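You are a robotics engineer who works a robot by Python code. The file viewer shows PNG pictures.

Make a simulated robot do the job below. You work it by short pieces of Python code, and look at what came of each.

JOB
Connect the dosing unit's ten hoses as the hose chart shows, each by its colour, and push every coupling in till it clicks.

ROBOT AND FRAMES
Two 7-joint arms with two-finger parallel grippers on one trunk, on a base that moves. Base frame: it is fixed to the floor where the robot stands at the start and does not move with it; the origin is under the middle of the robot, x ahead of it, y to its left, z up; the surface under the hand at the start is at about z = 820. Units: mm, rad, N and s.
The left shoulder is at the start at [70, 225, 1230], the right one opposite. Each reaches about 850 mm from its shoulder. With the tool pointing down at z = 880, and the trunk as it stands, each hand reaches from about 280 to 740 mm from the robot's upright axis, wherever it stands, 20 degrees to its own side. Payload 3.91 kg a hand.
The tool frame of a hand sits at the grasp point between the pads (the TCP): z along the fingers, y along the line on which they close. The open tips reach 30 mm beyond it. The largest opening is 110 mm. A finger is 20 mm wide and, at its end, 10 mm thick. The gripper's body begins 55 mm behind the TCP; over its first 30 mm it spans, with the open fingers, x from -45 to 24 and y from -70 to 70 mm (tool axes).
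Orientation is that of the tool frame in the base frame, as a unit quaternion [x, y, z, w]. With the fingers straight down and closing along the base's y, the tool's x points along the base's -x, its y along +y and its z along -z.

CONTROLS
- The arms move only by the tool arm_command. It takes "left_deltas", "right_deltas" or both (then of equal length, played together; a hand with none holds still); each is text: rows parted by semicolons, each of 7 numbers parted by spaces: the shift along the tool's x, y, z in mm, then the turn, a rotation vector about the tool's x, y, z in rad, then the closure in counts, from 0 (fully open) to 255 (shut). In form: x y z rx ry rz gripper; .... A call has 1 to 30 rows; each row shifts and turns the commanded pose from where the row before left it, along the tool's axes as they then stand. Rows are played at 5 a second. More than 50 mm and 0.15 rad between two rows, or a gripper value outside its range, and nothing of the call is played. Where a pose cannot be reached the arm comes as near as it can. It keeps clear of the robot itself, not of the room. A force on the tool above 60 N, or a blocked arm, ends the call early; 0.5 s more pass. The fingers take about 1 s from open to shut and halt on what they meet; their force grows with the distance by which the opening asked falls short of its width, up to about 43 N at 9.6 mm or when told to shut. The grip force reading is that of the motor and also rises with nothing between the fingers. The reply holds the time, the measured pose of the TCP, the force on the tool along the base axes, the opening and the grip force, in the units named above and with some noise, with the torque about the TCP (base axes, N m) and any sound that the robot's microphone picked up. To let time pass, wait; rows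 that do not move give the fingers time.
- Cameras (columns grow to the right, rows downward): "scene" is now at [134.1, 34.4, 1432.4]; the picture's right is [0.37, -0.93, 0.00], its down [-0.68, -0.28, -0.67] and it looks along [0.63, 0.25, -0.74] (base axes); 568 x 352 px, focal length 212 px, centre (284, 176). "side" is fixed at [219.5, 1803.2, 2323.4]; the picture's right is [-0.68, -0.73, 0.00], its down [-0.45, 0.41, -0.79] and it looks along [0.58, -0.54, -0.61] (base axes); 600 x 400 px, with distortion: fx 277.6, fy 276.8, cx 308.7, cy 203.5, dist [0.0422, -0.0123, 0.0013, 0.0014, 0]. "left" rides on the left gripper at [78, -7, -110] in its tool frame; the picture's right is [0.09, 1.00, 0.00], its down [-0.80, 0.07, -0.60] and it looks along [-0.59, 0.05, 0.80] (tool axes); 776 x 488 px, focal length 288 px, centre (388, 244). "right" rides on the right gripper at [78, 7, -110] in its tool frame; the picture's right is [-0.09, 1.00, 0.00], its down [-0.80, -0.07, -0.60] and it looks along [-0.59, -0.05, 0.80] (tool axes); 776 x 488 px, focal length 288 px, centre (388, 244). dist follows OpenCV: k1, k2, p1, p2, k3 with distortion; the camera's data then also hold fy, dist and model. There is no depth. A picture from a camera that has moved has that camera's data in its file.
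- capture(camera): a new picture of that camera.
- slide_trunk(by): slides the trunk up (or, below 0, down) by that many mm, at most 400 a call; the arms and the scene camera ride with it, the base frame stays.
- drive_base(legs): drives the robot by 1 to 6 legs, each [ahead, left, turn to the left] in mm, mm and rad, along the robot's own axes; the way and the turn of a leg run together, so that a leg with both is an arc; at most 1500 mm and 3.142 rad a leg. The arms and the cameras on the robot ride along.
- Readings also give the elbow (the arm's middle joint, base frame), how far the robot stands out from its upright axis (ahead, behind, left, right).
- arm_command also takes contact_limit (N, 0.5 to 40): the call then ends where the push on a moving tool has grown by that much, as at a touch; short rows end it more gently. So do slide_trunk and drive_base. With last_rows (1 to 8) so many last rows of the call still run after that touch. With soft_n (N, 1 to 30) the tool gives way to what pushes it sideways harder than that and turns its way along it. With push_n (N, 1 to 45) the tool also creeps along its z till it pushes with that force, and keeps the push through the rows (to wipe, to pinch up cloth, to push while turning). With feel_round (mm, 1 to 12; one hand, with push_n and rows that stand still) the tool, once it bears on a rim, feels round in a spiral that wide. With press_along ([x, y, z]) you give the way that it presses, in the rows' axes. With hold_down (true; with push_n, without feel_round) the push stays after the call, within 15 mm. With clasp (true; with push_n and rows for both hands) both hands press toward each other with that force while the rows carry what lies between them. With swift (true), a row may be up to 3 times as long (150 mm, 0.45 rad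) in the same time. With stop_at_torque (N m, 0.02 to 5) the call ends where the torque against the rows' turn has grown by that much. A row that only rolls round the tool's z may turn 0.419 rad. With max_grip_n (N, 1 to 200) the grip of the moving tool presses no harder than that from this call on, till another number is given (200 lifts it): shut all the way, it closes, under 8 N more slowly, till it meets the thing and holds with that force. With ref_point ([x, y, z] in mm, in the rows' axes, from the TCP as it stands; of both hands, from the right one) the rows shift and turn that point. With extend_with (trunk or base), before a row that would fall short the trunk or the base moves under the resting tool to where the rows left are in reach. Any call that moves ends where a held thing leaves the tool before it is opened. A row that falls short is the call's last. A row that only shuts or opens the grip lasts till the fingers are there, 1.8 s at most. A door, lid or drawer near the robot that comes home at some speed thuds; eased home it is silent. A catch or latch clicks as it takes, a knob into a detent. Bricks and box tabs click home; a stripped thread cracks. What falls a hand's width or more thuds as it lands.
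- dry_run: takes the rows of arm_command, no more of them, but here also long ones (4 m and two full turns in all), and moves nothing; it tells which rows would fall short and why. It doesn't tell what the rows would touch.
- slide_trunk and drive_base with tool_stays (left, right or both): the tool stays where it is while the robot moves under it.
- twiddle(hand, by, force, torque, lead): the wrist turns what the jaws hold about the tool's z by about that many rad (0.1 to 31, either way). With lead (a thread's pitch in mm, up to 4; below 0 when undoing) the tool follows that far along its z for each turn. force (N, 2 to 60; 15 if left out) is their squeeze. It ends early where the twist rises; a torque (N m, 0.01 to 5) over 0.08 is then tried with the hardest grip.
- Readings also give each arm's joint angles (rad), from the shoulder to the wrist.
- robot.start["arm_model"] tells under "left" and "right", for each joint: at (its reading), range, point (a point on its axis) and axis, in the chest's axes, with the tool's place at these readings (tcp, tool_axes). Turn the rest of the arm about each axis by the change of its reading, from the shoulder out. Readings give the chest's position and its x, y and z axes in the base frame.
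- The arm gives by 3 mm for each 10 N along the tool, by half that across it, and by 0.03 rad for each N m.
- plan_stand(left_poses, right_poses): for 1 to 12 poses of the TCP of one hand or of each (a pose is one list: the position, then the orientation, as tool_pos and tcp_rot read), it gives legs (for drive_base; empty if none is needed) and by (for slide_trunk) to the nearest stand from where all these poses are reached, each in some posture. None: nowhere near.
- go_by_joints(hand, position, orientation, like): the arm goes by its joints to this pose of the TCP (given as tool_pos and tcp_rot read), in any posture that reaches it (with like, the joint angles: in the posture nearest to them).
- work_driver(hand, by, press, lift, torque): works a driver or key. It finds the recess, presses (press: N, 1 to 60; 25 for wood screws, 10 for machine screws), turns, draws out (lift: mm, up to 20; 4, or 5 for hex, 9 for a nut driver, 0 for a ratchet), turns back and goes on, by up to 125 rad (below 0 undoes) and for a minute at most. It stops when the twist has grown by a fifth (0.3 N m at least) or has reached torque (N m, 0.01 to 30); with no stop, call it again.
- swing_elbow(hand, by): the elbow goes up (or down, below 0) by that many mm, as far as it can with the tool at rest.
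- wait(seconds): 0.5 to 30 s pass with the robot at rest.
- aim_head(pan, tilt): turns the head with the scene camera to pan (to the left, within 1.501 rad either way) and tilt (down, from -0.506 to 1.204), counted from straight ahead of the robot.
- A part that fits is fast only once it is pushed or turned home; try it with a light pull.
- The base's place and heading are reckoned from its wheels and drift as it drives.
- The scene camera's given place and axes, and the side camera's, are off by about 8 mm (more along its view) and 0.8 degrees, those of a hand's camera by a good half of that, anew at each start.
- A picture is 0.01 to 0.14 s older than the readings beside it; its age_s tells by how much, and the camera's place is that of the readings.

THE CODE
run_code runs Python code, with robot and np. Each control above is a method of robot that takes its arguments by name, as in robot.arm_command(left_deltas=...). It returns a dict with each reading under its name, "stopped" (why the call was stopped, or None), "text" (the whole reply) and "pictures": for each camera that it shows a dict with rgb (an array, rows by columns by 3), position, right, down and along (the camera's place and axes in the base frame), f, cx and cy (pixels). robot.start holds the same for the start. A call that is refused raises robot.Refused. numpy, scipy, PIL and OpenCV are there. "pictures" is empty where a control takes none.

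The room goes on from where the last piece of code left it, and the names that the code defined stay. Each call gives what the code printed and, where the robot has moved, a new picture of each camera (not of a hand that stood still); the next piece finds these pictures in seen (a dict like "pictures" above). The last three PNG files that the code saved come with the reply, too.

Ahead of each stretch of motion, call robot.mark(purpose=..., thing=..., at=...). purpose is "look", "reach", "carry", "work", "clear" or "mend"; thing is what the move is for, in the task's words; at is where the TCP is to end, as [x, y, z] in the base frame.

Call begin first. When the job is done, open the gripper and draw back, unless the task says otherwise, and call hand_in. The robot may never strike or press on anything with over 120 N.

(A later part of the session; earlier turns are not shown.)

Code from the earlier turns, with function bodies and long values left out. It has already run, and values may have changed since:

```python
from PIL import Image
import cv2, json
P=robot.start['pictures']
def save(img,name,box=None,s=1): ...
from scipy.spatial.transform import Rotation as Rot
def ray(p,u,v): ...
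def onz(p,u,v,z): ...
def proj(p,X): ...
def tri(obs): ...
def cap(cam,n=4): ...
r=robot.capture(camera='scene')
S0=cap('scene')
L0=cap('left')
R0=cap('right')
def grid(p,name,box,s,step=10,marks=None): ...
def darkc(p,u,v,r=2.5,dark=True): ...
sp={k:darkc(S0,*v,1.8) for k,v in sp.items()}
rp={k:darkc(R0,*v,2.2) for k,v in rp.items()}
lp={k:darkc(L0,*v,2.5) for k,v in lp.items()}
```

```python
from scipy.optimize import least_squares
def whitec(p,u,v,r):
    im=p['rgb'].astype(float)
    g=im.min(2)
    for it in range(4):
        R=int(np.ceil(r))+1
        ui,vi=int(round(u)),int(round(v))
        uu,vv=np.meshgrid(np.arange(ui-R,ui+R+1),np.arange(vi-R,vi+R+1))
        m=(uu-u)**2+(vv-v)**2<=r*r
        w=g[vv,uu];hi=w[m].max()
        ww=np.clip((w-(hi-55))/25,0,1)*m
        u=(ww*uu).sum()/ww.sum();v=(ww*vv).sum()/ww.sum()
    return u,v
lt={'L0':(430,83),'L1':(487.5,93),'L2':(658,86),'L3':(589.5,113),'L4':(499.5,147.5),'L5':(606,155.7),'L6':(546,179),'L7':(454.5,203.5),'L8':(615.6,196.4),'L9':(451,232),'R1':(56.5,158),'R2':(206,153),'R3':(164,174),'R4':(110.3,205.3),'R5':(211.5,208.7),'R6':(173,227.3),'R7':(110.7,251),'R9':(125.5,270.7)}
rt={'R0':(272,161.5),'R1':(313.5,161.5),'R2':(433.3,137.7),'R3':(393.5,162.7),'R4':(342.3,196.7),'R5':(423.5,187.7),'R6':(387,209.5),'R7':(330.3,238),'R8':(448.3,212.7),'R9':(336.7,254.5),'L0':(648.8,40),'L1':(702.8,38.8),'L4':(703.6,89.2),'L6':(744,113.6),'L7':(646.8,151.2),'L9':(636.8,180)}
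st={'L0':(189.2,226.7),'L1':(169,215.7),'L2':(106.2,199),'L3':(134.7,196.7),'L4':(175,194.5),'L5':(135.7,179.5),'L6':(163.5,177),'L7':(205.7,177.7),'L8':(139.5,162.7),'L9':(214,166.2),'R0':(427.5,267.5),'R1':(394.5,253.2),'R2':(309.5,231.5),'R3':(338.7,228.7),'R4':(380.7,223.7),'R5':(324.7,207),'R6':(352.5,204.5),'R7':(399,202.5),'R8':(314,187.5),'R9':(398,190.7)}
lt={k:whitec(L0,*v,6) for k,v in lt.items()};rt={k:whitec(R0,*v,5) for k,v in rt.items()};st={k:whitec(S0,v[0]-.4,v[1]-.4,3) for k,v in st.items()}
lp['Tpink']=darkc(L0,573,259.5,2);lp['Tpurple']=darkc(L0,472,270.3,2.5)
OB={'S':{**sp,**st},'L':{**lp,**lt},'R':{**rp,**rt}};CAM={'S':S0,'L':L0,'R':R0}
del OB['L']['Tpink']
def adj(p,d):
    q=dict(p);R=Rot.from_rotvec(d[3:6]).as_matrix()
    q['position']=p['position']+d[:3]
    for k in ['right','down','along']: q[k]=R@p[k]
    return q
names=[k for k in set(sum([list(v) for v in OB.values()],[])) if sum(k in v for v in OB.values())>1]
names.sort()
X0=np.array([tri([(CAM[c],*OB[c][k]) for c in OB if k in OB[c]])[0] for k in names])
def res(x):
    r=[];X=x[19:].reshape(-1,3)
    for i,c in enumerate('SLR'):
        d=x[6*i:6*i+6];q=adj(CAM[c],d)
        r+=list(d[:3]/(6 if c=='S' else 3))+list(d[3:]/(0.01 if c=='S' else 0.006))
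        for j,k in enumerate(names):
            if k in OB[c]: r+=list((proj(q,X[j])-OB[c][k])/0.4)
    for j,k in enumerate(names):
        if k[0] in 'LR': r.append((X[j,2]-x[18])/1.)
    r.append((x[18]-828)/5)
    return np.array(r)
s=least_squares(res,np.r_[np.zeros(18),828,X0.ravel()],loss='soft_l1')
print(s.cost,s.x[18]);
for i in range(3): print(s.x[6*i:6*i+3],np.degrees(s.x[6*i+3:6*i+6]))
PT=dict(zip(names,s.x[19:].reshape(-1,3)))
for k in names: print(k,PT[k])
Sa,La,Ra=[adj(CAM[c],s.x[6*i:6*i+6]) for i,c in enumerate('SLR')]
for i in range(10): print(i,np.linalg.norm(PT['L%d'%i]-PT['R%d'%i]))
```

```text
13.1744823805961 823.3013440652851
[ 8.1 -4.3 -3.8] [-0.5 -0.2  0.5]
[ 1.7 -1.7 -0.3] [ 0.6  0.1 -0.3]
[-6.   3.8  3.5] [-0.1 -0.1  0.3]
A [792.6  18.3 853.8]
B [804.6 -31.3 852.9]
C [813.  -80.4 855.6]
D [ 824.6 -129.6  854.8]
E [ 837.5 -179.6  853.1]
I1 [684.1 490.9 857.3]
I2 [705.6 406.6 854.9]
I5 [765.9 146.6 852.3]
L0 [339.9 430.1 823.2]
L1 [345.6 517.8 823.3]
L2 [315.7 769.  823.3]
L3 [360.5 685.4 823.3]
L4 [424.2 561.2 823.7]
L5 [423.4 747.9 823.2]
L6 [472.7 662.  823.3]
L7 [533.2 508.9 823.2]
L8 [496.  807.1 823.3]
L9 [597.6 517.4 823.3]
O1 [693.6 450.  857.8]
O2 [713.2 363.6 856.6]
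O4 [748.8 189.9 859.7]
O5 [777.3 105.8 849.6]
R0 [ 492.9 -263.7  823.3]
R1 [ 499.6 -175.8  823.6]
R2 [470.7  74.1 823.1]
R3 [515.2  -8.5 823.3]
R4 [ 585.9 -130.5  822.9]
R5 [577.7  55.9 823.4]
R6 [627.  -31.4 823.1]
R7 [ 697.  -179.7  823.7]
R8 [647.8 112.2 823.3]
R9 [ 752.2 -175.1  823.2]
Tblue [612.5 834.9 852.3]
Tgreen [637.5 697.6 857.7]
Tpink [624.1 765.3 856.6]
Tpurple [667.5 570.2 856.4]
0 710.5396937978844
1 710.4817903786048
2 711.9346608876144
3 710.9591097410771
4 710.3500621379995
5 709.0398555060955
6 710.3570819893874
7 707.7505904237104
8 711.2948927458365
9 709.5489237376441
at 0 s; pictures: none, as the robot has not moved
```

```python
dirs=np.array([PT['L%d'%i]-PT['R%d'%i] for i in range(10)]);dm=dirs.mean(0)
print(np.degrees(np.arctan2(-dirs[:,0],dirs[:,1])))
pp=np.array([PT[k] for k in PT if k[0] not in 'LR']);c=pp.mean(0);vv=np.linalg.svd((pp-c)[:,:2])[2][0];print(np.degrees(np.arctan2(-vv[0]*np.sign(vv[1]),abs(vv[1]))))
TH=np.radians(12.7)
def Rz(t): return Rot.from_rotvec([0,0,t]).as_matrix()
def toT(X): return Rz(-TH)@np.asarray(X,float)
for k in names: print(k,toT(PT[k]),end='; ')
def ona(p,u,v,a):
    o,d=ray(p,u,v);n=Rz(TH)[:,0];return toT(o+d*(a-o@n)/(d@n))
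print()
for k in sp: print(k,ona(Sa,*sp[k],777), ona(Ra,*rp[k],777) if k in rp else '')
print('edge',toT(onz(La,0,119,815)),toT(onz(La,714,2,815)),toT(onz(Ra,242,149,815)))
print('pump top',ona(Ra,680,262,777),'tank top',ona(Ra,697,259,777),'manif top',ona(Sa,344.5,148.5,777),ona(Sa,418.5,157,777))
print('bottoms',ona(Ra,617,211.5,777),ona(Ra,630,207.5,777),ona(La,608,242,777),ona(Ra,422,256.5,777))
print('head',ona(Ra,632,243,777),ona(Ra,586,253,777),ona(Sa,323.3,144.4,777))
for u,v in [(405.5,87),(424.5,84),(435.5,82.5),(400,88),(415,79),(415,92),(430,79.7),(430,86.5)]: print((u,v),toT(onz(La,u,v,823.3)))
AM=robot.start['arm_model']
def fk(h,q,allp=False):
    m=AM[h];R=np.eye(3);t=np.zeros(3);ax=[];pt=[]
    for i in range(7):
        a=np.array(m['axis'][i]);a=a/np.linalg.norm(a);p=np.array(m['point'][i])
        ax.append(R@a);pt.append(R@p+t)
        Ri=Rot.from_rotvec(a*(q[i]-m['at'][i])).as_matrix()
        t=R@(p-Ri@p)+t;R=R@Ri
    X=R@np.array(m['tcp'])+t;Rt=R@np.array(m['tool_axes']).T
    return (X,Rt,np.array(ax),np.array(pt)) if allp else (X,Rt)
print(fk('left',robot.start['left_joint angles']))
SD=cap('side');grid(SD,'a.png',(330,130,600,400),5,20)
```

```text
[12.4 12.5 12.6 12.6 13.2 12.6 12.5 13.4 12.3 12.6]
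12.681978071524407
A [ 777.2 -156.4  853.8]; B [ 778.  -207.5  852.9]; C [ 775.5 -257.1  855.6]; D [ 775.9 -307.7  854.8]; E [ 777.5 -359.3  853.1]; I1 [775.3 328.5 857.3]; I2 [777.8 241.5 854.9]; I5 [779.3 -25.4 852.3]; L0 [426.2 344.9 823.2]; L1 [451.  429.1 823.3]; L2 [477.  680.8 823.3]; L3 [502.3 589.4 823.3]; L4 [537.1 454.2 823.7]; L5 [577.4 636.5 823.2]; L6 [606.6 541.8 823.3]; L7 [632.  379.2 823.2]; L8 [661.3 678.3 823.3]; L9 [696.8 373.4 823.3]; O1 [775.6 286.5 857.8]; O2 [775.7 198.  856.6]; O4 [772.3  20.6 859.7]; O5 [781.5 -67.6 849.6]; R0 [ 422.9 -365.6  823.3]; R1 [ 448.7 -281.3  823.6]; R2 [475.5 -31.2 823.1]; R3 [ 500.7 -121.6  823.3]; R4 [ 542.9 -256.1  822.9]; R5 [575.8 -72.5 823.4]; R6 [ 604.7 -168.5  823.1]; R7 [ 640.4 -328.5  823.7]; R8 [656.7 -33.  823.3]; R9 [ 695.3 -336.2  823.2]; Tblue [781.1 679.8 852.3]; Tgreen [775.3 540.3 857.7]; Tpink [777.1 609.3 856.6]; Tpurple [776.5 409.5 856.4]; 
Tblue [777.  674.5 857. ] 
Tpink [777.  609.2 857. ] [777.  609.3 856.5]
Tgreen [777.  541.9 856.5] [777.  542.6 855.5]
Tpurple [777.  408.9 856. ] [777.  410.1 855.7]
I1 [777.  329.4 855.9] [777.  329.9 855.2]
O1 [777.  287.3 856.9] [777.  287.5 855.9]
I2 [777.  241.1 855.3] [777.  241.1 855.7]
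O2 [777.  198.3 855.2] [777.  198.7 855. ]
I3 [777.  152.  856.3] 
O3 [777.  110.2 855.6] 
I4 [777.   64.2 854.3] 
O4 [777.   21.2 855.8] [777.   21.4 854. ]
I5 [777.  -25.3 854.4] [777.  -25.6 854.9]
O5 [777.  -66.7 854.1] [777.  -67.8 854.5]
A [ 777.  -155.8  854.3] [ 777.  -156.6  853.9]
B [ 777.  -206.7  854. ] [ 777.  -207.4  853.9]
C [ 777.  -257.4  854.3] [ 777.  -257.9  853.7]
D [ 777.  -307.8  853.9] [ 777.  -308.5  853.4]
E [ 777.  -358.6  853.6] [ 777.  -359.3  853.5]
edge [ 381.8 -328.3  815. ] [385.3 720.4 815. ] [ 382.4 -415.   815. ]
pump top [ 777.   348.4 1001.2] tank top [ 777.   375.3 1002.2] manif top [ 777.  -125.4  922. ] [ 777.  -384.4  921.9]
bottoms [777.  349.4 815.6] [777.  379.4 812.3] [777.  703.8 814.5] [ 777.  -125.4  810.8]
head [777.  313.1 927.2] [777.  223.9 927.3] [777.  -46.6 929.7]
(405.5, 87) [425.7 308.3 823.3]
(424.5, 84) [425.7 336.4 823.3]
(435.5, 82.5) [426.1 352.5 823.3]
(400, 88) [425.9 300.1 823.3]
(415, 79) [417.4 323.1 823.3]
(415, 92) [434.3 321.6 823.3]
(430, 79.7) [421.3 344.7 823.3]
(430, 86.5) [430.2 344.2 823.3]
(array([353.5, 361.2, -33.5]), array([[-1.,  0.,  0.],
       [ 0.,  1.,  0.],
       [-0.,  0., -1.]]))
at 0 s; pictures: a.png
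```

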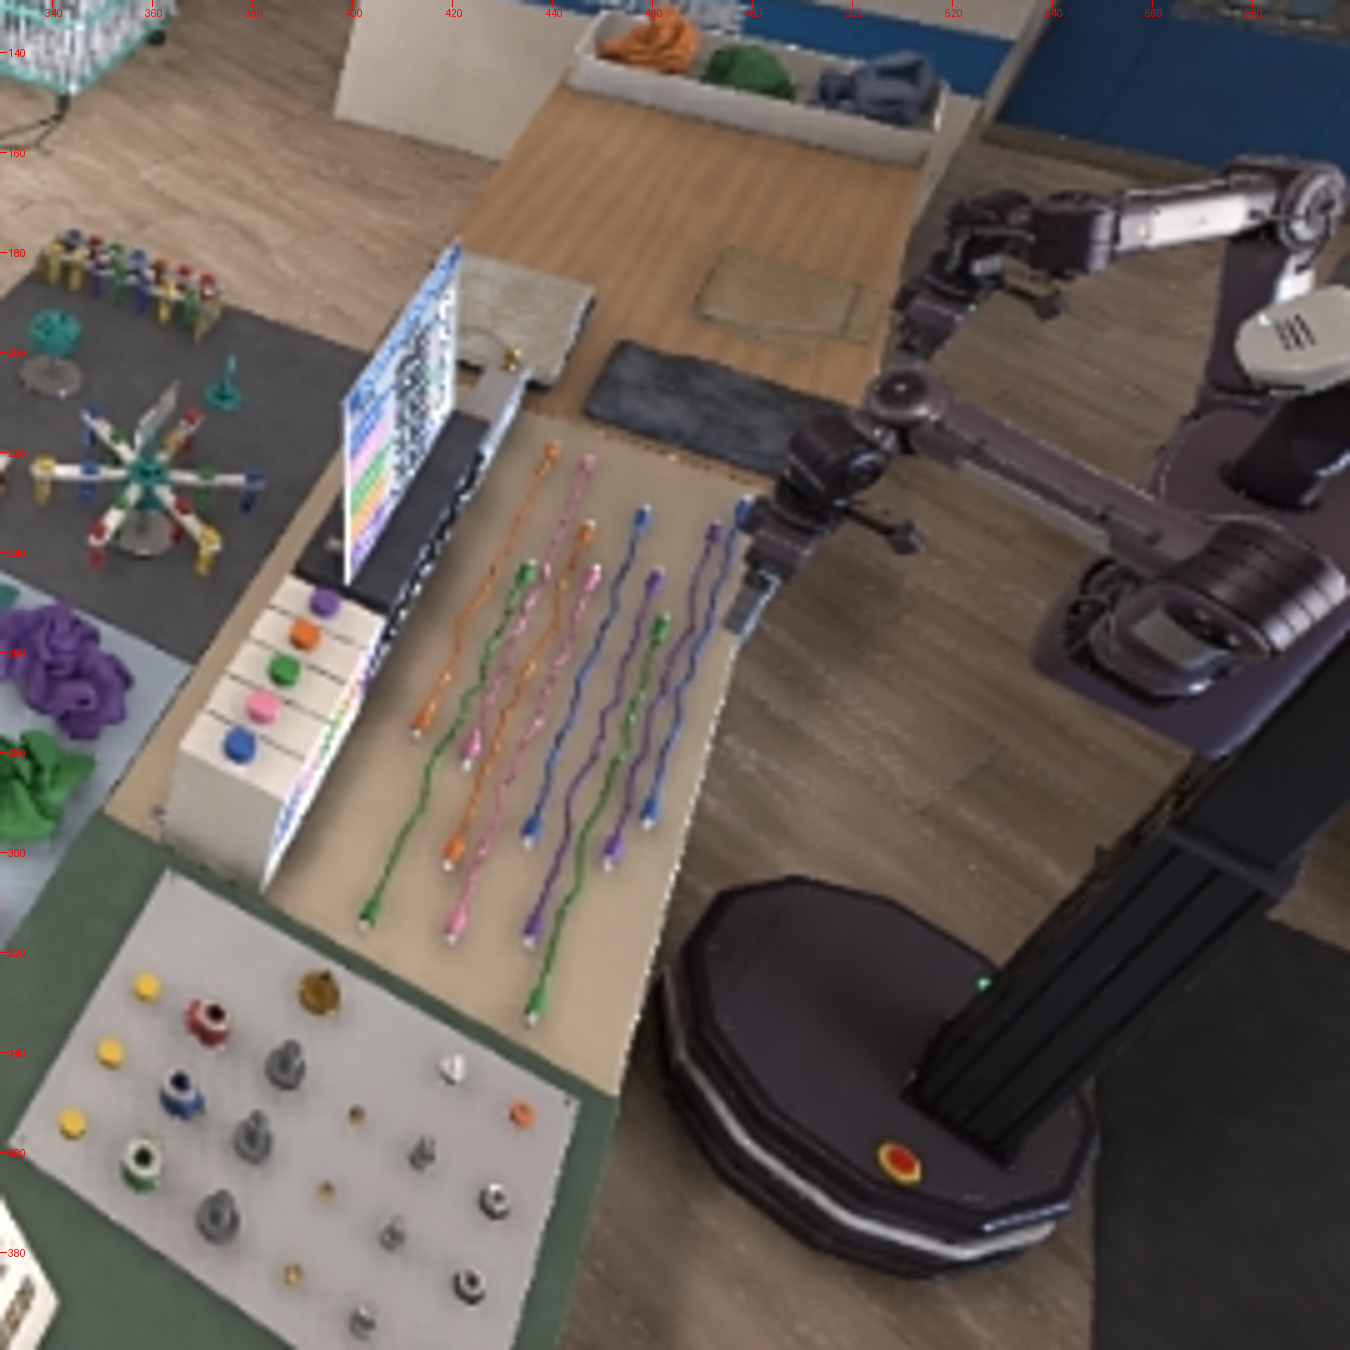

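```python
def ik(h,X,R,q0,it=150,k0=0.0):
    rg=np.array(AM[h]['range']);q=np.array(q0,float);mid=rg.mean(1);hw=(rg[:,1]-rg[:,0])/2
    for i in range(it):
        x,Rt,ax,pt=fk(h,q,True)
        e=np.r_[(X-x)/300,Rot.from_matrix(R@Rt.T).as_rotvec()]
        J=np.r_[np.cross(ax,x-pt).T/300,ax.T]
        Jp=J.T@np.linalg.inv(J@J.T+1e-3*np.eye(6))
        z=(q-mid)/hw;g=-z**5*k0
        dq=Jp@e+(np.eye(7)-Jp@J)@g
        n=np.abs(dq).max()
        if n>0.3:dq*=0.3/n
        q=np.clip(q+dq,rg[:,0],rg[:,1])
        if n<1e-3:break
    x,Rt,ax,pt=fk(h,q,True)
    err=np.linalg.norm(X-x)+300*Rot.from_matrix(R@Rt.T).magnitude()
    return q,err,np.min(np.minimum(q-rg[:,0],rg[:,1]-q)),pt[3]
def ori(yaw,tilt,roll=0):
    # coupling axis points along yaw; tool z = forward-down, camera behind
    R0=np.array([[-1,0,0],[0,1,0],[0,0,-1.]]).T
    return Rz(yaw)@Rot.from_rotvec([roll,0,0]).as_matrix()@Rot.from_rotvec([0,-tilt,0]).as_matrix()@R0
print(np.round(ori(0,np.radians(35)),2).tolist())
PORT={'Tblue':676,'Tpink':609,'Tgreen':542,'Torange':476,'Tpurple':409.5,'I1':329.5,'O1':287.3,'I2':241,'O2':198.5,'I3':152.3,'O3':110,'I4':63.7,'O4':21.2,'I5':-25.4,'O5':-67.5,'A':-156.3,'B':-207,'C':-257.6,'D':-308.2,'E':-359}
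JOBS=[(9,'O3','B'),(8,'Tgreen','I4'),(7,'O1','A'),(6,'Torange','I3'),(5,'Tpink','I1'),(4,'O2','C'),(3,'Tpurple','I5'),(2,'O4','E'),(1,'O5','D'),(0,'Tblue','I2')]
TILT=np.radians(35)
np.set_printoptions(precision=2)
def test(sa,sb,cz,job,verbose=False):
    i,pl,pr=job;out=[]
    for h,s,E,p in [('left',1,'L',pl),('right',-1,'R',pr)]:
        C=np.array([sa+3.6,sb,cz]);t=toT(PT[E+str(i)])
        q=robot.start[h+'_joint angles']
        for X,R in [(np.array([t[0],t[1]-s*35,847]),ori(s*np.pi/2,TILT)),(np.array([777-27,PORT[p],879]),ori(0,TILT))]:
            q,e,m,el=ik(h,X-C,R,q,k0=0.3)
            out.append(round(m,2) if e<3 else -round(e))
            if verbose: print(h,q,round(e,1),el+C)
    return out
for sa,sb,cz in [(100,0,1230),(150,0,1230),(200,0,1230),(150,0,1130),(150,160,1230),(200,160,1230)]:
    print(sa,sb,cz,test(sa,sb,cz,JOBS[0]))
test(150,0,1230,JOBS[0],True)
```

```text
[[-0.82, 0.0, 0.57], [0.0, 1.0, 0.0], [-0.57, 0.0, -0.82]]
100 0 1230 [-434, -282, np.float64(0.2), np.float64(0.74)]
150 0 1230 [-444, -233, np.float64(0.11), np.float64(0.71)]
200 0 1230 [-460, -199, np.float64(0.06), np.float64(0.66)]
150 0 1130 [-339, -92, -51, np.float64(0.42)]
150 160 1230 [-524, -465, np.float64(0.33), np.float64(0.53)]
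200 160 1230 [-535, -418, np.float64(0.28), np.float64(0.37)]
left [-1.15  2.57  0.89  1.32 -1.47 -0.23  3.  ] 443.6 [ 462.73  373.32 1325.93]
left [-1.15  2.57  0.89  1.7  -0.73 -0.45  2.77] 233.4 [ 462.73  373.39 1325.82]
right [ 0.52  0.45 -0.69  1.41  0.31 -1.89  1.68] 0.1 [ 371.2  -344.22  997.87]
right [ 0.31  0.35 -0.21  1.66 -0.75 -1.19  1.03] 0.0 [ 325.14 -325.55  965.99]
at 0 s; pictures: none, as the robot has not moved
```

```python
QN={'right':np.array([0.4,0.4,-0.4,1.5,-0.2,-1.5,1.3]),'left':None}
print(np.array(AM['left']['range']))
rng=np.random.default_rng(0)
def allik(h,X,R,n=25):
    rg=np.array(AM[h]['range']);sol=[]
    for i in range(n):
        q,e,m,el=ik(h,X,R,rng.uniform(rg[:,0],rg[:,1]),it=80,k0=0.3)
        if e<3 and not any(np.abs(q-s[0]).max()<0.3 for s in sol): sol.append((q,m,el))
    return sorted(sol,key=lambda s:-s[1])
C=np.array([153.6,0,1230])
for h,X,R in [('left',[697,338,847],ori(np.pi/2,TILT)),('left',[750,110,879],ori(0,TILT)),('right',[695,-301,847],ori(-np.pi/2,TILT)),('right',[750,-207,879],ori(0,TILT))]:
    print(h,X)
    for q,m,el in allik(h,np.array(X)-C,R): print('  ',q,round(m,2),el+C)
```

```text
[[-1.15  2.97]
 [-0.4   2.57]
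 [-2.57  2.57]
 [ 0.03  2.51]
 [-1.47  1.47]
 [-2.01  2.01]
 [-3.    3.  ]]
left [697, 338, 847]
   [ 0.5   0.49 -0.65  1.4   0.4  -1.85  1.55] 0.16 [ 363.92  354.26 1001.4 ]
   [ 1.57  0.4  -2.21  1.15 -1.41 -0.17 -2.34] 0.05 [ 502.64  325.89 1219.25]
left [750, 110, 879]
   [ 0.44  0.32 -0.51  1.62 -0.63 -1.25  1.17] 0.72 [358.71 307.32 977.41]
   [ 0.6   0.43 -0.69  1.58 -0.88 -1.15  1.58] 0.59 [ 390.92  336.68 1010.71]
   [ 0.27  0.08 -0.42  1.65  0.24 -1.3   0.19] 0.48 [318.23 239.81 946.91]
right [695, -301, 847]
   [ 0.53  0.45 -0.71  1.41  0.36 -1.9   1.65] 0.11 [ 372.57 -345.29  999.3 ]
   [ 1.59  0.3  -2.26  1.15 -1.42 -0.1  -2.25] 0.04 [ 511.95 -299.74 1222.89]
right [750, -207, 879]
   [ 0.37  0.44 -0.3   1.65 -0.85 -1.13  1.22] 0.61 [ 336.99 -349.06  981.23]
   [ 0.93  0.82 -1.14  1.64 -0.91 -0.75  1.93] 0.56 [ 401.51 -432.84 1106.82]
   [ 0.52  0.61 -0.55  1.63 -0.94 -0.99  1.53] 0.52 [ 360.88 -390.65 1020.61]
   [ 0.19  0.08 -0.08  1.71 -0.14 -1.28  0.24] 0.48 [ 296.18 -249.35  939.89]
at 0 s; pictures: none, as the robot has not moved
```

```python
QN=np.array([0.5,0.45,-0.6,1.5,0.0,-1.5,1.3])
def test(sa,sb,cz,job,verbose=False,sb2=None,sa2=None):
    i,pl,pr=job;out=[]
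    for h,s,E,p in [('left',1,'L',pl),('right',-1,'R',pr)]:
        t=toT(PT[E+str(i)]);q=QN
        for X,R,C in [(np.array([t[0],t[1]-s*35,847]),ori(s*np.pi/2,TILT),np.array([sa+3.6,sb,cz])),(np.array([777-27,PORT[p],879]),ori(0,TILT),np.array([(sa if sa2 is None else sa2)+3.6,sb if sb2 is None else sb2,cz]))]:
            q,e,m,el=ik(h,X-C,R,q,k0=0.3,it=60)
            out.append(float(round(m,2)) if e<3 else -round(e))
            if verbose: print(h,q,round(e,1),el+C)
    return out
for sa,cz in [(100,1230),(150,1230),(150,1300),(200,1300),(200,1360)]:
    print('--',sa,cz)
    for j in JOBS:
        print(j,test(sa,160,cz,j), test(sa,(toT(PT['L%d'%j[0]])[1]-355),cz,j))
```

```text
-- 100 1230
(9, 'O3', 'B') [0.13, 0.39, 0.41, 0.68] [0.23, 0.6, 0.22, 0.69]
(8, 'Tgreen', 'I4') [0.39, 0.66, 0.03, 0.64] [0.16, 0.71, 0.15, 0.73]
(7, 'O1', 'A') [0.0, 0.68, 0.31, 0.71] [0.12, 0.73, 0.12, 0.7]
(6, 'Torange', 'I3') [0.13, 0.69, 0.05, 0.52] [0.09, 0.71, 0.09, 0.56]
(5, 'Tpink', 'I1') [0.25, 0.64, -36, -5] [0.07, 0.67, 0.06, 0.4]
(4, 'O2', 'C') [-18, 0.58, 0.13, 0.64] [0.05, 0.65, 0.04, 0.66]
(3, 'Tpurple', 'I5') [0.15, 0.72, -41, 0.72] [0.03, 0.71, 0.03, 0.73]
(2, 'O4', 'E') [0.32, 0.14, -107, 0.64] [0.03, -465, 0.03, -44]
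(1, 'O5', 'D') [-58, -130, 0.18, 0.68] [0.03, 0.13, 0.02, 0.67]
(0, 'Tblue', 'I2') [-127, 0.7, 0.36, 0.32] [0.04, -46, 0.03, -344]
-- 150 1230
(9, 'O3', 'B') [0.02, 0.46, 0.33, 0.56] [0.14, 0.66, 0.13, 0.7]
(8, 'Tgreen', 'I4') [0.33, 0.54, -29, 0.68] [0.1, 0.7, 0.09, 0.69]
(7, 'O1', 'A') [-35, 0.7, 0.27, 0.61] [0.07, 0.67, 0.07, 0.7]
(6, 'Torange', 'I3') [0.09, 0.6, 0.01, 0.57] [0.06, 0.63, 0.05, 0.61]
(5, 'Tpink', 'I1') [0.23, 0.54, -62, 0.13] [0.04, 0.58, 0.03, 0.47]
(4, 'O2', 'C') [-32, 0.63, 0.12, 0.53] [0.03, 0.69, 0.02, 0.56]
(3, 'Tpurple', 'I5') [0.16, 0.68, -51, 0.71] [0.03, 0.7, 0.02, 0.69]
(2, 'O4', 'E') [0.35, 0.24, -126, 0.56] [0.04, -425, 0.03, 0.4]
(1, 'O5', 'D') [-62, -100, 0.21, 0.59] [0.04, 0.23, 0.04, 0.58]
(0, 'Tblue', 'I2') [-141, 0.61, 0.34, 0.39] [0.06, 0.35, 0.05, -129]
-- 150 1300
(9, 'O3', 'B') [0.2, 0.46, 0.51, 0.75] [0.32, 0.7, 0.31, 0.81]
(8, 'Tgreen', 'I4') [0.51, 0.73, 0.11, 0.75] [0.26, 0.83, 0.25, 0.85]
(7, 'O1', 'A') [0.09, 0.8, 0.44, 0.83] [0.23, 0.87, 0.23, 0.82]
(6, 'Torange', 'I3') [0.25, 0.8, 0.17, 0.6] [0.22, 0.84, 0.21, 0.65]
(5, 'Tpink', 'I1') [0.4, 0.66, 0.04, 0.07] [0.2, 0.78, 0.19, 0.47]
(4, 'O2', 'C') [0.1, 0.67, 0.28, 0.69] [0.19, 0.77, 0.18, 0.75]
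(3, 'Tpurple', 'I5') [0.32, 0.86, 0.06, 0.86] [0.19, 0.85, 0.18, 0.88]
(2, 'O4', 'E') [0.52, 0.21, -33, 0.61] [0.19, -444, 0.19, -21]
(1, 'O5', 'D') [0.04, -91, 0.36, 0.66] [0.2, 0.2, 0.19, 0.72]
(0, 'Tblue', 'I2') [-45, 0.61, 0.53, 0.38] [0.21, -33, 0.2, -346]
-- 200 1300
(9, 'O3', 'B') [0.11, 0.54, 0.45, 0.7] [0.25, 0.8, 0.24, 0.78]
(8, 'Tgreen', 'I4') [0.48, 0.67, 0.04, 0.83] [0.22, 0.79, 0.21, 0.8]
(7, 'O1', 'A') [0.04, 0.82, 0.41, 0.79] [0.2, 0.8, 0.2, 0.79]
(6, 'Torange', 'I3') [0.23, 0.77, 0.15, 0.69] [0.19, 0.82, 0.19, 0.74]
(5, 'Tpink', 'I1') [0.4, 0.58, 0.01, 0.18] [0.19, 0.75, 0.18, 0.56]
(4, 'O2', 'C') [0.09, 0.77, 0.29, 0.62] [0.19, 0.85, 0.18, 0.71]
(3, 'Tpurple', 'I5') [0.35, 0.79, 0.06, 0.79] [0.2, 0.79, 0.19, 0.8]
(2, 'O4', 'E') [0.55, 0.3, -44, 0.61] [0.21, -402, 0.2, 0.43]
(1, 'O5', 'D') [0.04, -58, 0.41, 0.56] [0.22, 0.29, 0.21, 0.67]
(0, 'Tblue', 'I2') [-51, 0.63, 0.42, 0.45] [0.24, 0.41, 0.23, -161]
-- 200 1360
(9, 'O3', 'B') [0.29, 0.5, 0.63, 0.9] [0.42, 0.77, 0.41, 0.94]
(8, 'Tgreen', 'I4') [0.65, 0.87, 0.2, 0.83] [0.38, 0.93, 0.37, 0.95]
(7, 'O1', 'A') [0.19, 0.9, 0.58, 0.96] [0.35, 0.95, 0.35, 0.92]
(6, 'Torange', 'I3') [0.38, 0.98, 0.29, 0.66] [0.34, 0.97, 0.33, 0.72]
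(5, 'Tpink', 'I1') [0.56, 0.77, 0.15, 0.1] [0.33, 0.97, 0.32, 0.52]
(4, 'O2', 'C') [0.22, 0.74, 0.43, 0.83] [0.32, 0.87, 0.32, 0.93]
(3, 'Tpurple', 'I5') [0.49, 0.95, 0.19, 0.94] [0.33, 0.95, 0.32, 0.95]
(2, 'O4', 'E') [0.62, 0.23, 0.06, 0.84] [0.33, -443, 0.33, -20]
(1, 'O5', 'D') [0.17, -59, 0.56, 0.78] [0.34, 0.23, 0.33, 0.91]
(0, 'Tblue', 'I2') [0.04, 0.87, 0.49, 0.37] [0.35, -22, 0.35, -151]
at 0 s; pictures: none, as the robot has not moved
```

```python
def side2(items,name):
    ims=[Image.open(i) for i in items]
    W=sum(i.width for i in ims);H=max(i.height for i in ims)
    o=Image.new('RGB',(W,H));x=0
    for i in ims:o.paste(i,(x,0));x+=i.width
    o.save(name)
import os
os.makedirs('/tmp/w',exist_ok=True)
def gam(p,g=0.6):
    q=dict(p);q['rgb']=(255*(p['rgb']/255.)**g).astype(np.uint8);return q
grid(gam(L0),'/tmp/w/1.png',(225,165,305,275),9);grid(gam(L0),'/tmp/w/2.png',(470,180,550,290),9);side2(['/tmp/w/1.png','/tmp/w/2.png'],'a.png')
grid(gam(R0),'/tmp/w/1.png',(225,190,305,300),9);grid(gam(R0),'/tmp/w/2.png',(465,175,545,285),9);side2(['/tmp/w/1.png','/tmp/w/2.png'],'b.png')
for i in range(4):
    r=robot.capture(camera='left');p=r['pictures']['left'];print(list(r.keys()),p['position'],np.round(p['along'],4).tolist())
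```

```text
['stopped', 'text', 'taken', 'pictures'] [ 282.8  359.5 1304. ] [0.5913, 0.052, -0.8048]
['stopped', 'text', 'taken', 'pictures'] [ 282.8  359.5 1304. ] [0.5913, 0.052, -0.8048]
['stopped', 'text', 'taken', 'pictures'] [ 282.8  359.5 1304. ] [0.5913, 0.052, -0.8048]
['stopped', 'text', 'taken', 'pictures'] [ 282.8  359.5 1304. ] [0.5913, 0.052, -0.8048]
at 0 s; pictures: 1.png, 2.png, b.png
```

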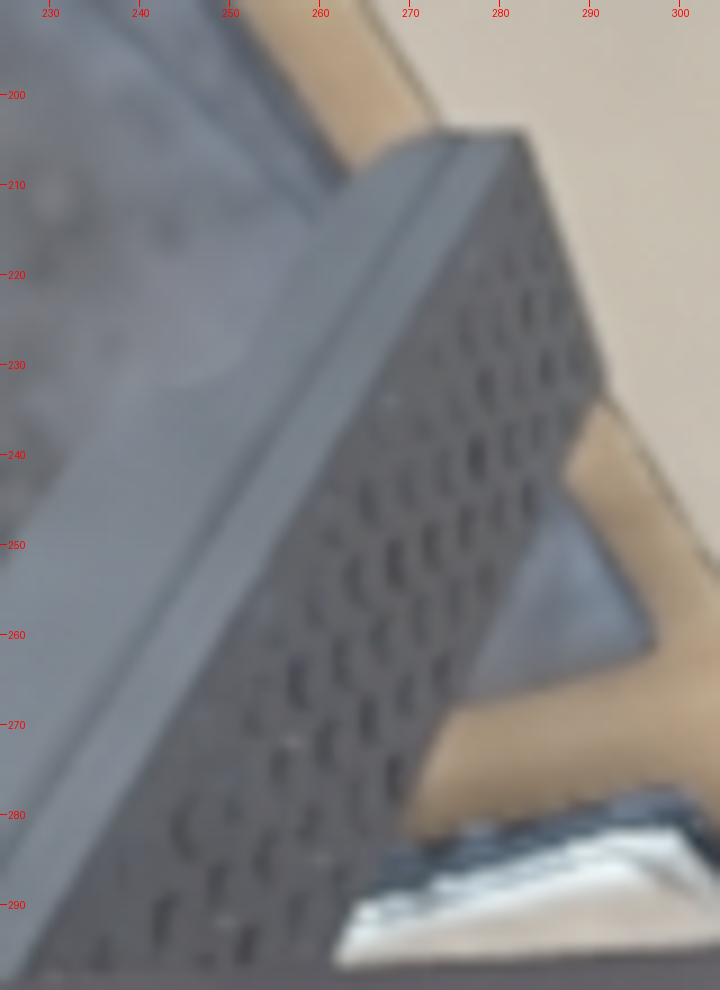

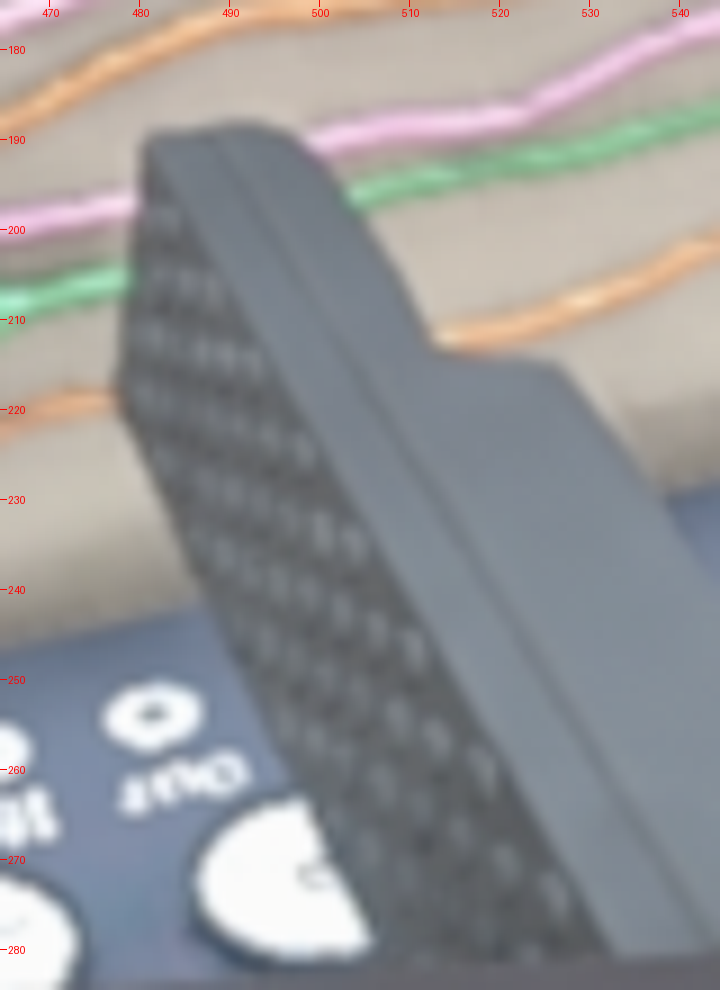

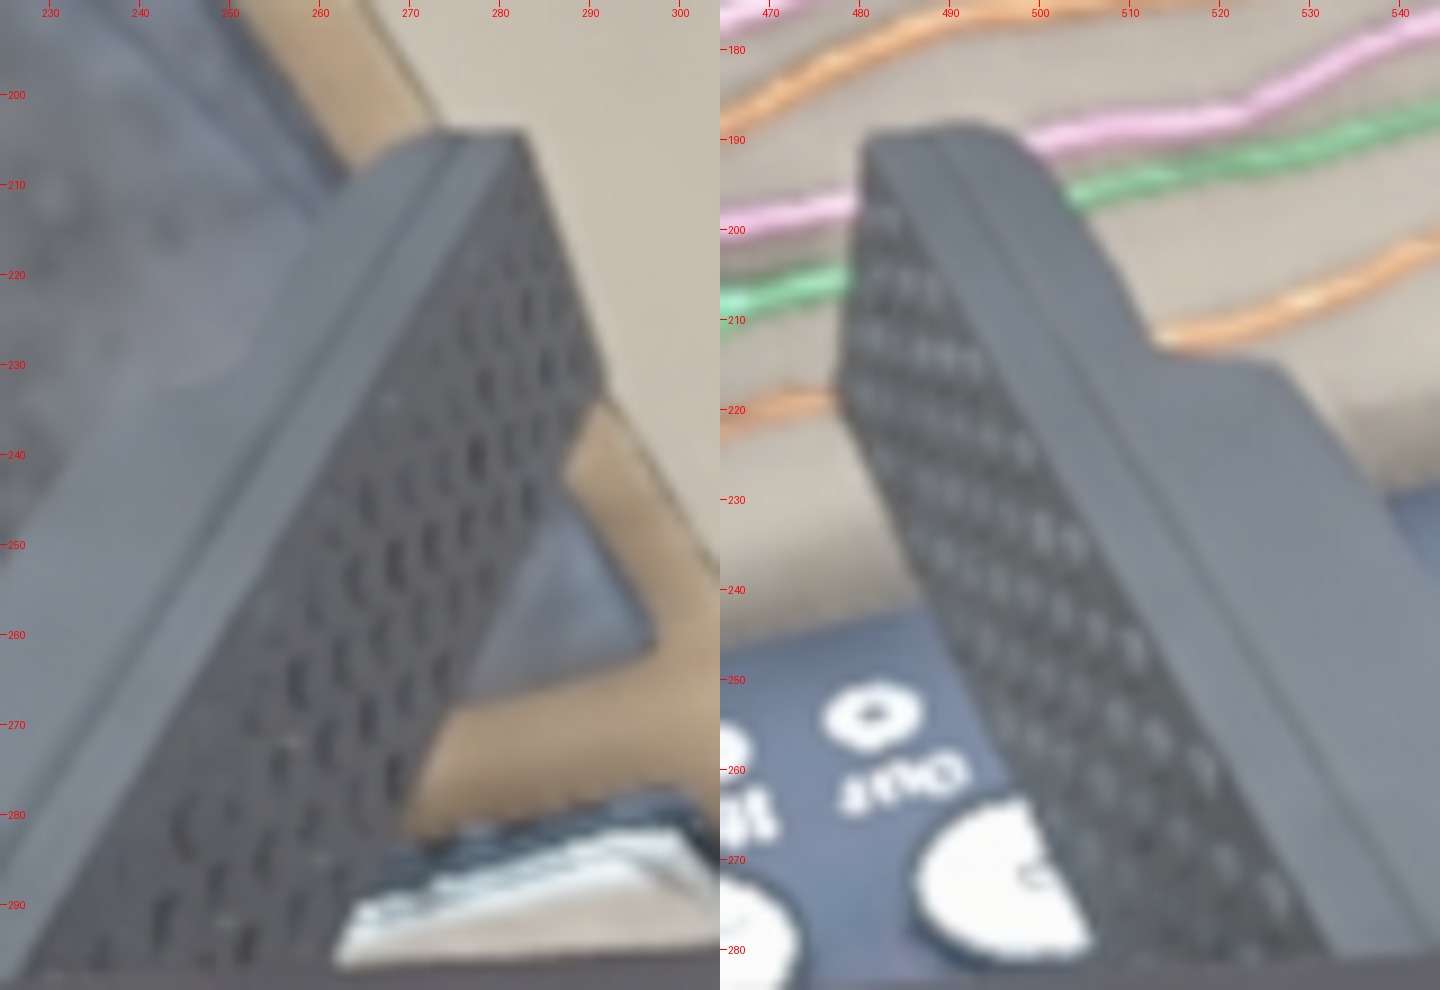

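View /workdir/runs/start0/a.png

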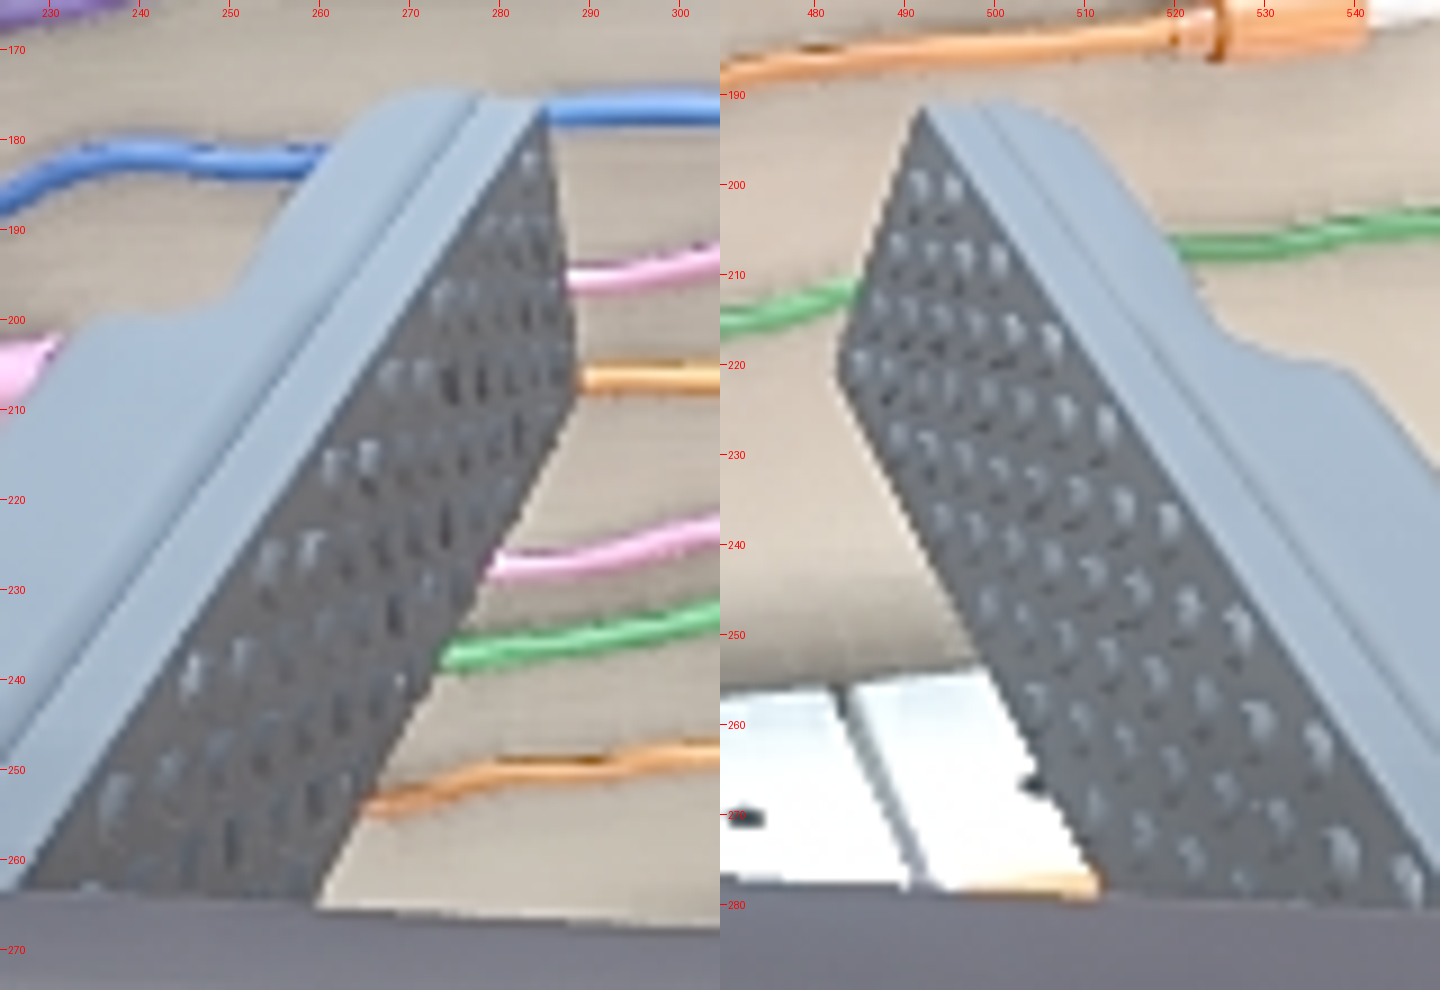

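```python
FO={'left':dict(c=[(1,-1,285,176),(-1,-1,288.7,208.3),(1,1,491.7,191),(-1,1,482.3,221.3)],e=[(1,-1,226.7,263),(-1,-1,259.5,265),(1,1,549.5,276.5),(-1,1,511.7,277.5)]),
    'right':dict(c=[(1,-1,282.5,204),(-1,-1,292,232.7),(1,1,480.6,189.5),(-1,1,477.2,219)],e=[(1,-1,226.5,298),(-1,-1,261.5,296),(1,1,532.5,280),(-1,1,506,279)])}
def camR(p):
    U,_,Vt=np.linalg.svd(np.array([p['right'],p['down'],p['along']]).T);return U@Vt
def toolpose(r,h): return np.array(r[h+'_tool_pos'],float),Rot.from_quat(r[h+'_tcp_rot']).as_matrix()
MN={}
for h,p in [('left',L0),('right',R0)]:
    X,R=toolpose(robot.start,h);Rm=R.T@camR(p);tm=R.T@(p['position']-X);MN[h]=(tm,Rm);print(h,tm,np.round(Rm.T,4).tolist())
def mkcam(t,R): return dict(position=t,right=R[:,0],down=R[:,1],along=R[:,2],f=288.3,cx=388.,cy=244.)
def fres(h,t,R,hw,zt,off=0):
    c=mkcam(t,R);r=[]
    for sx,sy,u,v in FO[h]['c']: r+=list(proj(c,[sx*hw,sy*55,zt])-[u+off,v+off])
    for sx,sy,u,v in FO[h]['e']:
        a=proj(c,[sx*hw,sy*55,zt]);b=proj(c,[sx*hw,sy*55,-30]);d=(b-a)/np.linalg.norm(b-a)
        r.append(d[0]*(v+off-a[1])-d[1]*(u+off-a[0]))
    return np.array(r)
for off in [0,0.5]:
    def f(x):
        r=[]
        for i,h in enumerate(MN):
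            d=x[6*i:6*i+6];r+=list(fres(h,MN[h][0]+d[:3],Rot.from_rotvec(d[3:]).as_matrix()@MN[h][1],x[12],x[13],off)/0.4)+list(d[:3]/4)+list(d[3:]/0.007)
        return np.r_[r,(x[12]-10)/0.5,(x[13]-30)/0.5]
    s=least_squares(f,np.r_[np.zeros(12),10,30]);print(s.cost,s.x[:3],np.degrees(s.x[3:6]),s.x[6:9],np.degrees(s.x[9:12]),s.x[12:]);print(s.fun)
```

```text
left [  76.52   -5.92 -111.34] [[0.0881, 0.9961, -0.0014], [-0.8004, 0.0699, -0.5953], [-0.5929, 0.0536, 0.8035]]
right [  78.12    5.38 -109.55] [[-0.0863, 0.9963, -0.0022], [-0.8002, -0.0707, -0.5955], [-0.5935, -0.0497, 0.8033]]
10.82030109473963 [-2.13 -3.03  0.05] [-0.73 -0.02  0.19] [ 5.18  5.39 -3.48] [ 0.14 -0.18 -0.12] [ 9.48 30.05]
[-0.49  0.46  1.14 -0.2   0.66  0.67 -0.25 -0.78 -0.17 -0.41  0.02 -0.36 -0.53 -0.76  0.01 -1.82 -0.04  0.48 -0.15  1.19 -0.05 -1.16  0.25 -0.31  0.01  0.18
 -0.54  0.88  1.11 -1.59  1.29  1.35 -0.87  0.35 -0.45 -0.29 -1.04  0.11]
10.496680858892013 [-2.06 -3.05  0.15] [-0.65  0.03  0.23] [ 5.27  5.37 -3.37] [ 0.21 -0.12 -0.08] [ 9.49 30.05]
[-0.5   0.44  1.08 -0.23  0.69  0.64 -0.28 -0.75 -0.09 -0.44  0.05 -0.41 -0.51 -0.76  0.04 -1.62  0.08  0.57 -0.18  1.17 -0.11 -1.19  0.26 -0.32 -0.    0.21
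 -0.46  0.86  1.13 -1.62  1.32  1.34 -0.84  0.51 -0.31 -0.19 -1.03  0.1 ]
at 0 s; pictures: none, as the robot has not moved
```

```python
HE={}
for i,h in enumerate(MN):
    d=s.x[6*i:6*i+6];HE[h]=(MN[h][0]+d[:3],Rot.from_rotvec(d[3:]).as_matrix()@MN[h][1])
LOG=[];LAST={'r':robot.start}
def note(r,show=True):
    LOG.append(r);LAST['r']=r
    if show:
        print('t',r.get('time_s'),'stopped:',r['stopped'])
        known=['time_s','tool_pos','tcp_rot','contact_force','moment','width','grip_force','joint angles','elbow','trunk travel','robot x','stands out','chest','head pan']
        for l in r['text'].split('\n'):
            if not any(k in l.split(':')[0] for k in known): print('  >',l)
        for h in ['left','right']:
            if h+'_tool_pos' in r: print(' ',h,toT(r[h+'_tool_pos']),'F',toT(r[h+'_contact_force']),'w',r[h+'_width'],'g',r[h+'_grip_force'],'q',np.array(r[h+'_joint angles']))
    return r
def fromT(X): return Rz(TH)@np.asarray(X,float)
def drive_to(a,b,**kw):
    x,y,hd=LAST['r']['robot x, y, heading'];g=fromT([a,b,0]);dth=TH-hd
    d=Rz(-hd-dth/2)@(g-[x,y,0]);k=np.sinc(dth/2/np.pi)
    return note(robot.drive_base(legs=[[float(d[0]/k),float(d[1]/k),float(dth)]],**kw))
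robot.mark(purpose='reach',thing='orange hose (pump 3 OUT to manifold B)',at=fromT([670,330,950]).tolist())
r=note(robot.slide_trunk(by=110))
r=drive_to(170,100)
r=note(robot.aim_head(pan=0.0,tilt=0.95))
print(r['text'])
```

```text
t 1.9 stopped: None
  left [ 431.08  276.7  1302.2 ] F [ 0.36 -0.7  -0.4 ] w 110.0 g 0.0 q [ 0.14  2.43  0.14  2.05 -1.33  0.88  2.17]
  right [ 366.71  -92.17 1408.7 ] F [-0.53  0.84 -0.1 ] w 110.0 g 0.1 q [ 2.8   0.12 -2.    1.57 -1.47  1.21  2.8 ]
t 4.1 stopped: None
  left [ 522.79  469.86 1302.4 ] F [-0.25  0.26  0.9 ] w 110.0 g 0.0 q [ 0.14  2.44  0.14  2.05 -1.33  0.88  2.17]
  right [ 542.41   94.77 1409.1 ] F [0.34 0.13 0.7 ] w 110.0 g 0.0 q [ 2.8   0.12 -2.    1.58 -1.47  1.21  2.8 ]
t 5.4 stopped: None
  left [ 521.66  469.4  1302.3 ] F [-1.16  0.77  0.7 ] w 110.0 g 0.1 q [ 0.14  2.44  0.14  2.05 -1.33  0.88  2.17]
  right [ 541.66   94.63 1408.1 ] F [0.53 0.09 0.4 ] w 110.0 g 0.0 q [ 2.8   0.12 -2.    1.57 -1.47  1.21  2.8 ]
time_s: 5.4
left_tool_pos: [405.7, 572.6, 1302.3]
left_tcp_rot: [-0.115, 0.993, 0.0, -0.001]
left_contact_force: [-1.3, 0.5, 0.7]
left_moment: [0.01, -0.02, -0.03]
left_width: 110.0
left_grip_force: 0.1
left_joint angles: [0.136, 2.435, 0.14, 2.051, -1.333, 0.881, 2.166]
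left_elbow: [98.3, 552.8, 1571.1]
right_tool_pos: [507.6, 211.4, 1408.1]
right_tcp_rot: [-0.115, 0.993, -0.001, -0.001]
right_contact_force: [0.5, 0.2, 0.4]
right_moment: [0.02, 0.01, 0.0]
right_width: 110.0
right_grip_force: 0.0
right_joint angles: [2.801, 0.122, -1.998, 1.574, -1.468, 1.21, 2.798]
right_elbow: [367.6, -63.6, 1618.3]
trunk travel left (down, up): [-834.0, 106.0]
robot x, y, heading: [134.8, 135.1, 0.23]
stands out: [424.0, 265.0, 499.0, 308.0]
chest position: [142.7, 137.8, 1337.5]
chest axes: [[0.9738, 0.2275, -0.0028], [-0.2275, 0.9738, -0.0017], [0.0023, 0.0023, 1.0]]
head pan, tilt: [0.0, 0.949]
at 5 s; pictures: scene, right, left, side
```

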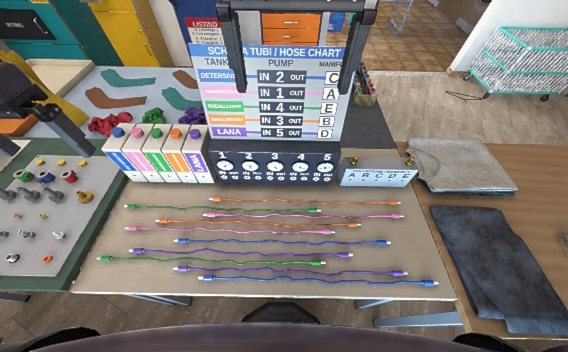

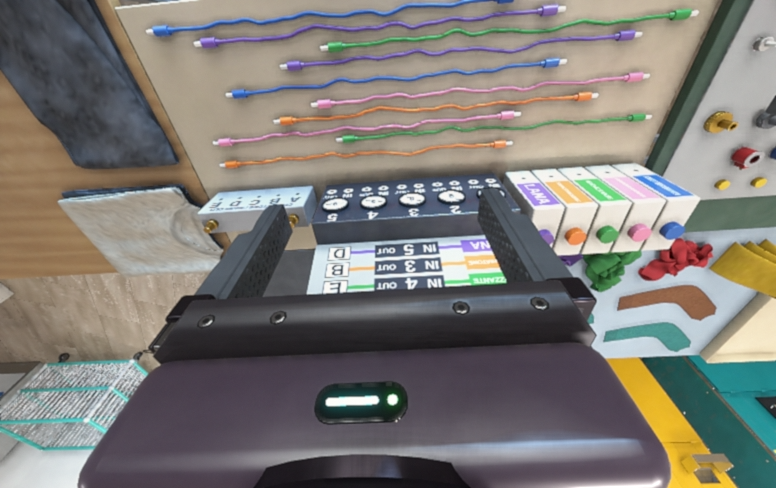

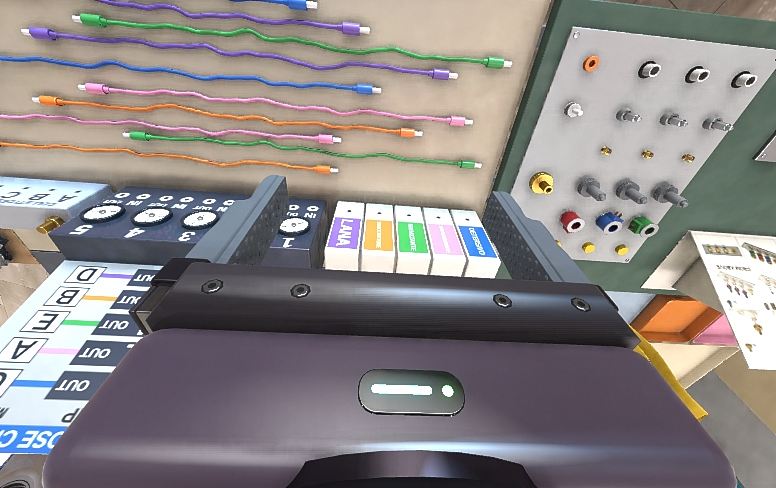

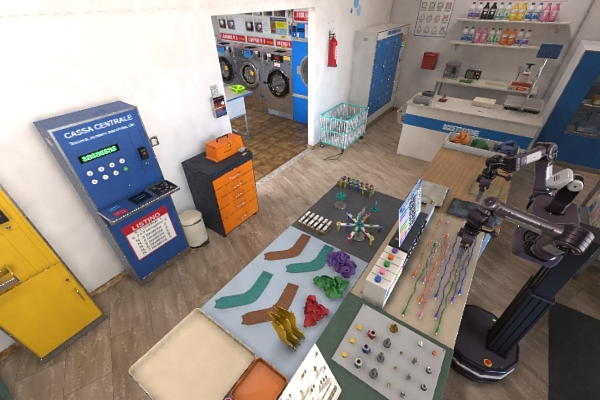

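```python
L1=cap('left',3);R1=cap('right',3);S1=cap('scene',3)
for r in LOG: print(list(r['pictures'].keys()))
for h,p in [('left',L1),('right',R1)]:
    for r in LOG[-2:]:
        X,R=toolpose(r,h);print(h,R.T@(p['position']-X),np.degrees(Rot.from_matrix(R.T@camR(p)@MN[h][1].T).as_rotvec()))
print(seen['left']['position'],L1['position'],seen['right']['position'],R1['position'])
def truecam(p,h):
    Rg=camR(p);Rt=Rg@MN[h][1].T;Xt=p['position']-Rt@MN[h][0]
    c=mkcam(Xt+Rt@HE[h][0],Rt@HE[h][1]);c['rgb']=p['rgb'];c['tool']=(Xt,Rt);return c
PW={k:fromT([777,b,855]) for k,b in PORT.items()}
tips={k:PT[k] for k in PT if k[0] in 'LR'}
for nm,p,h in [('a.png',L1,'left'),('b.png',R1,'right')]:
    c=truecam(p,h)
    grid(c,nm,(0,0,776,260) if h=='left' else (130,0,720,240),2 if h=='left' else 2.6,50,[proj(c,X) for X in list(PW.values())+list(tips.values())])
```

```text
[]
[]
[]
left [  77.54   -7.42 -110.42] [0.16 0.02 0.08]
left [  76.38   -6.75 -110.55] [0.28 0.03 0.08]
right [  79.24    4.55 -109.37] [ 0.   -0.01  0.13]
right [  78.25    4.87 -110.54] [0.1  0.11 0.13]
[ 333.1  548.6 1413. ] [ 333.1  548.6 1413. ] [ 430.5  198.5 1518.8] [ 430.5  198.5 1518.8]
at 5 s; pictures: a.png, b.png
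```

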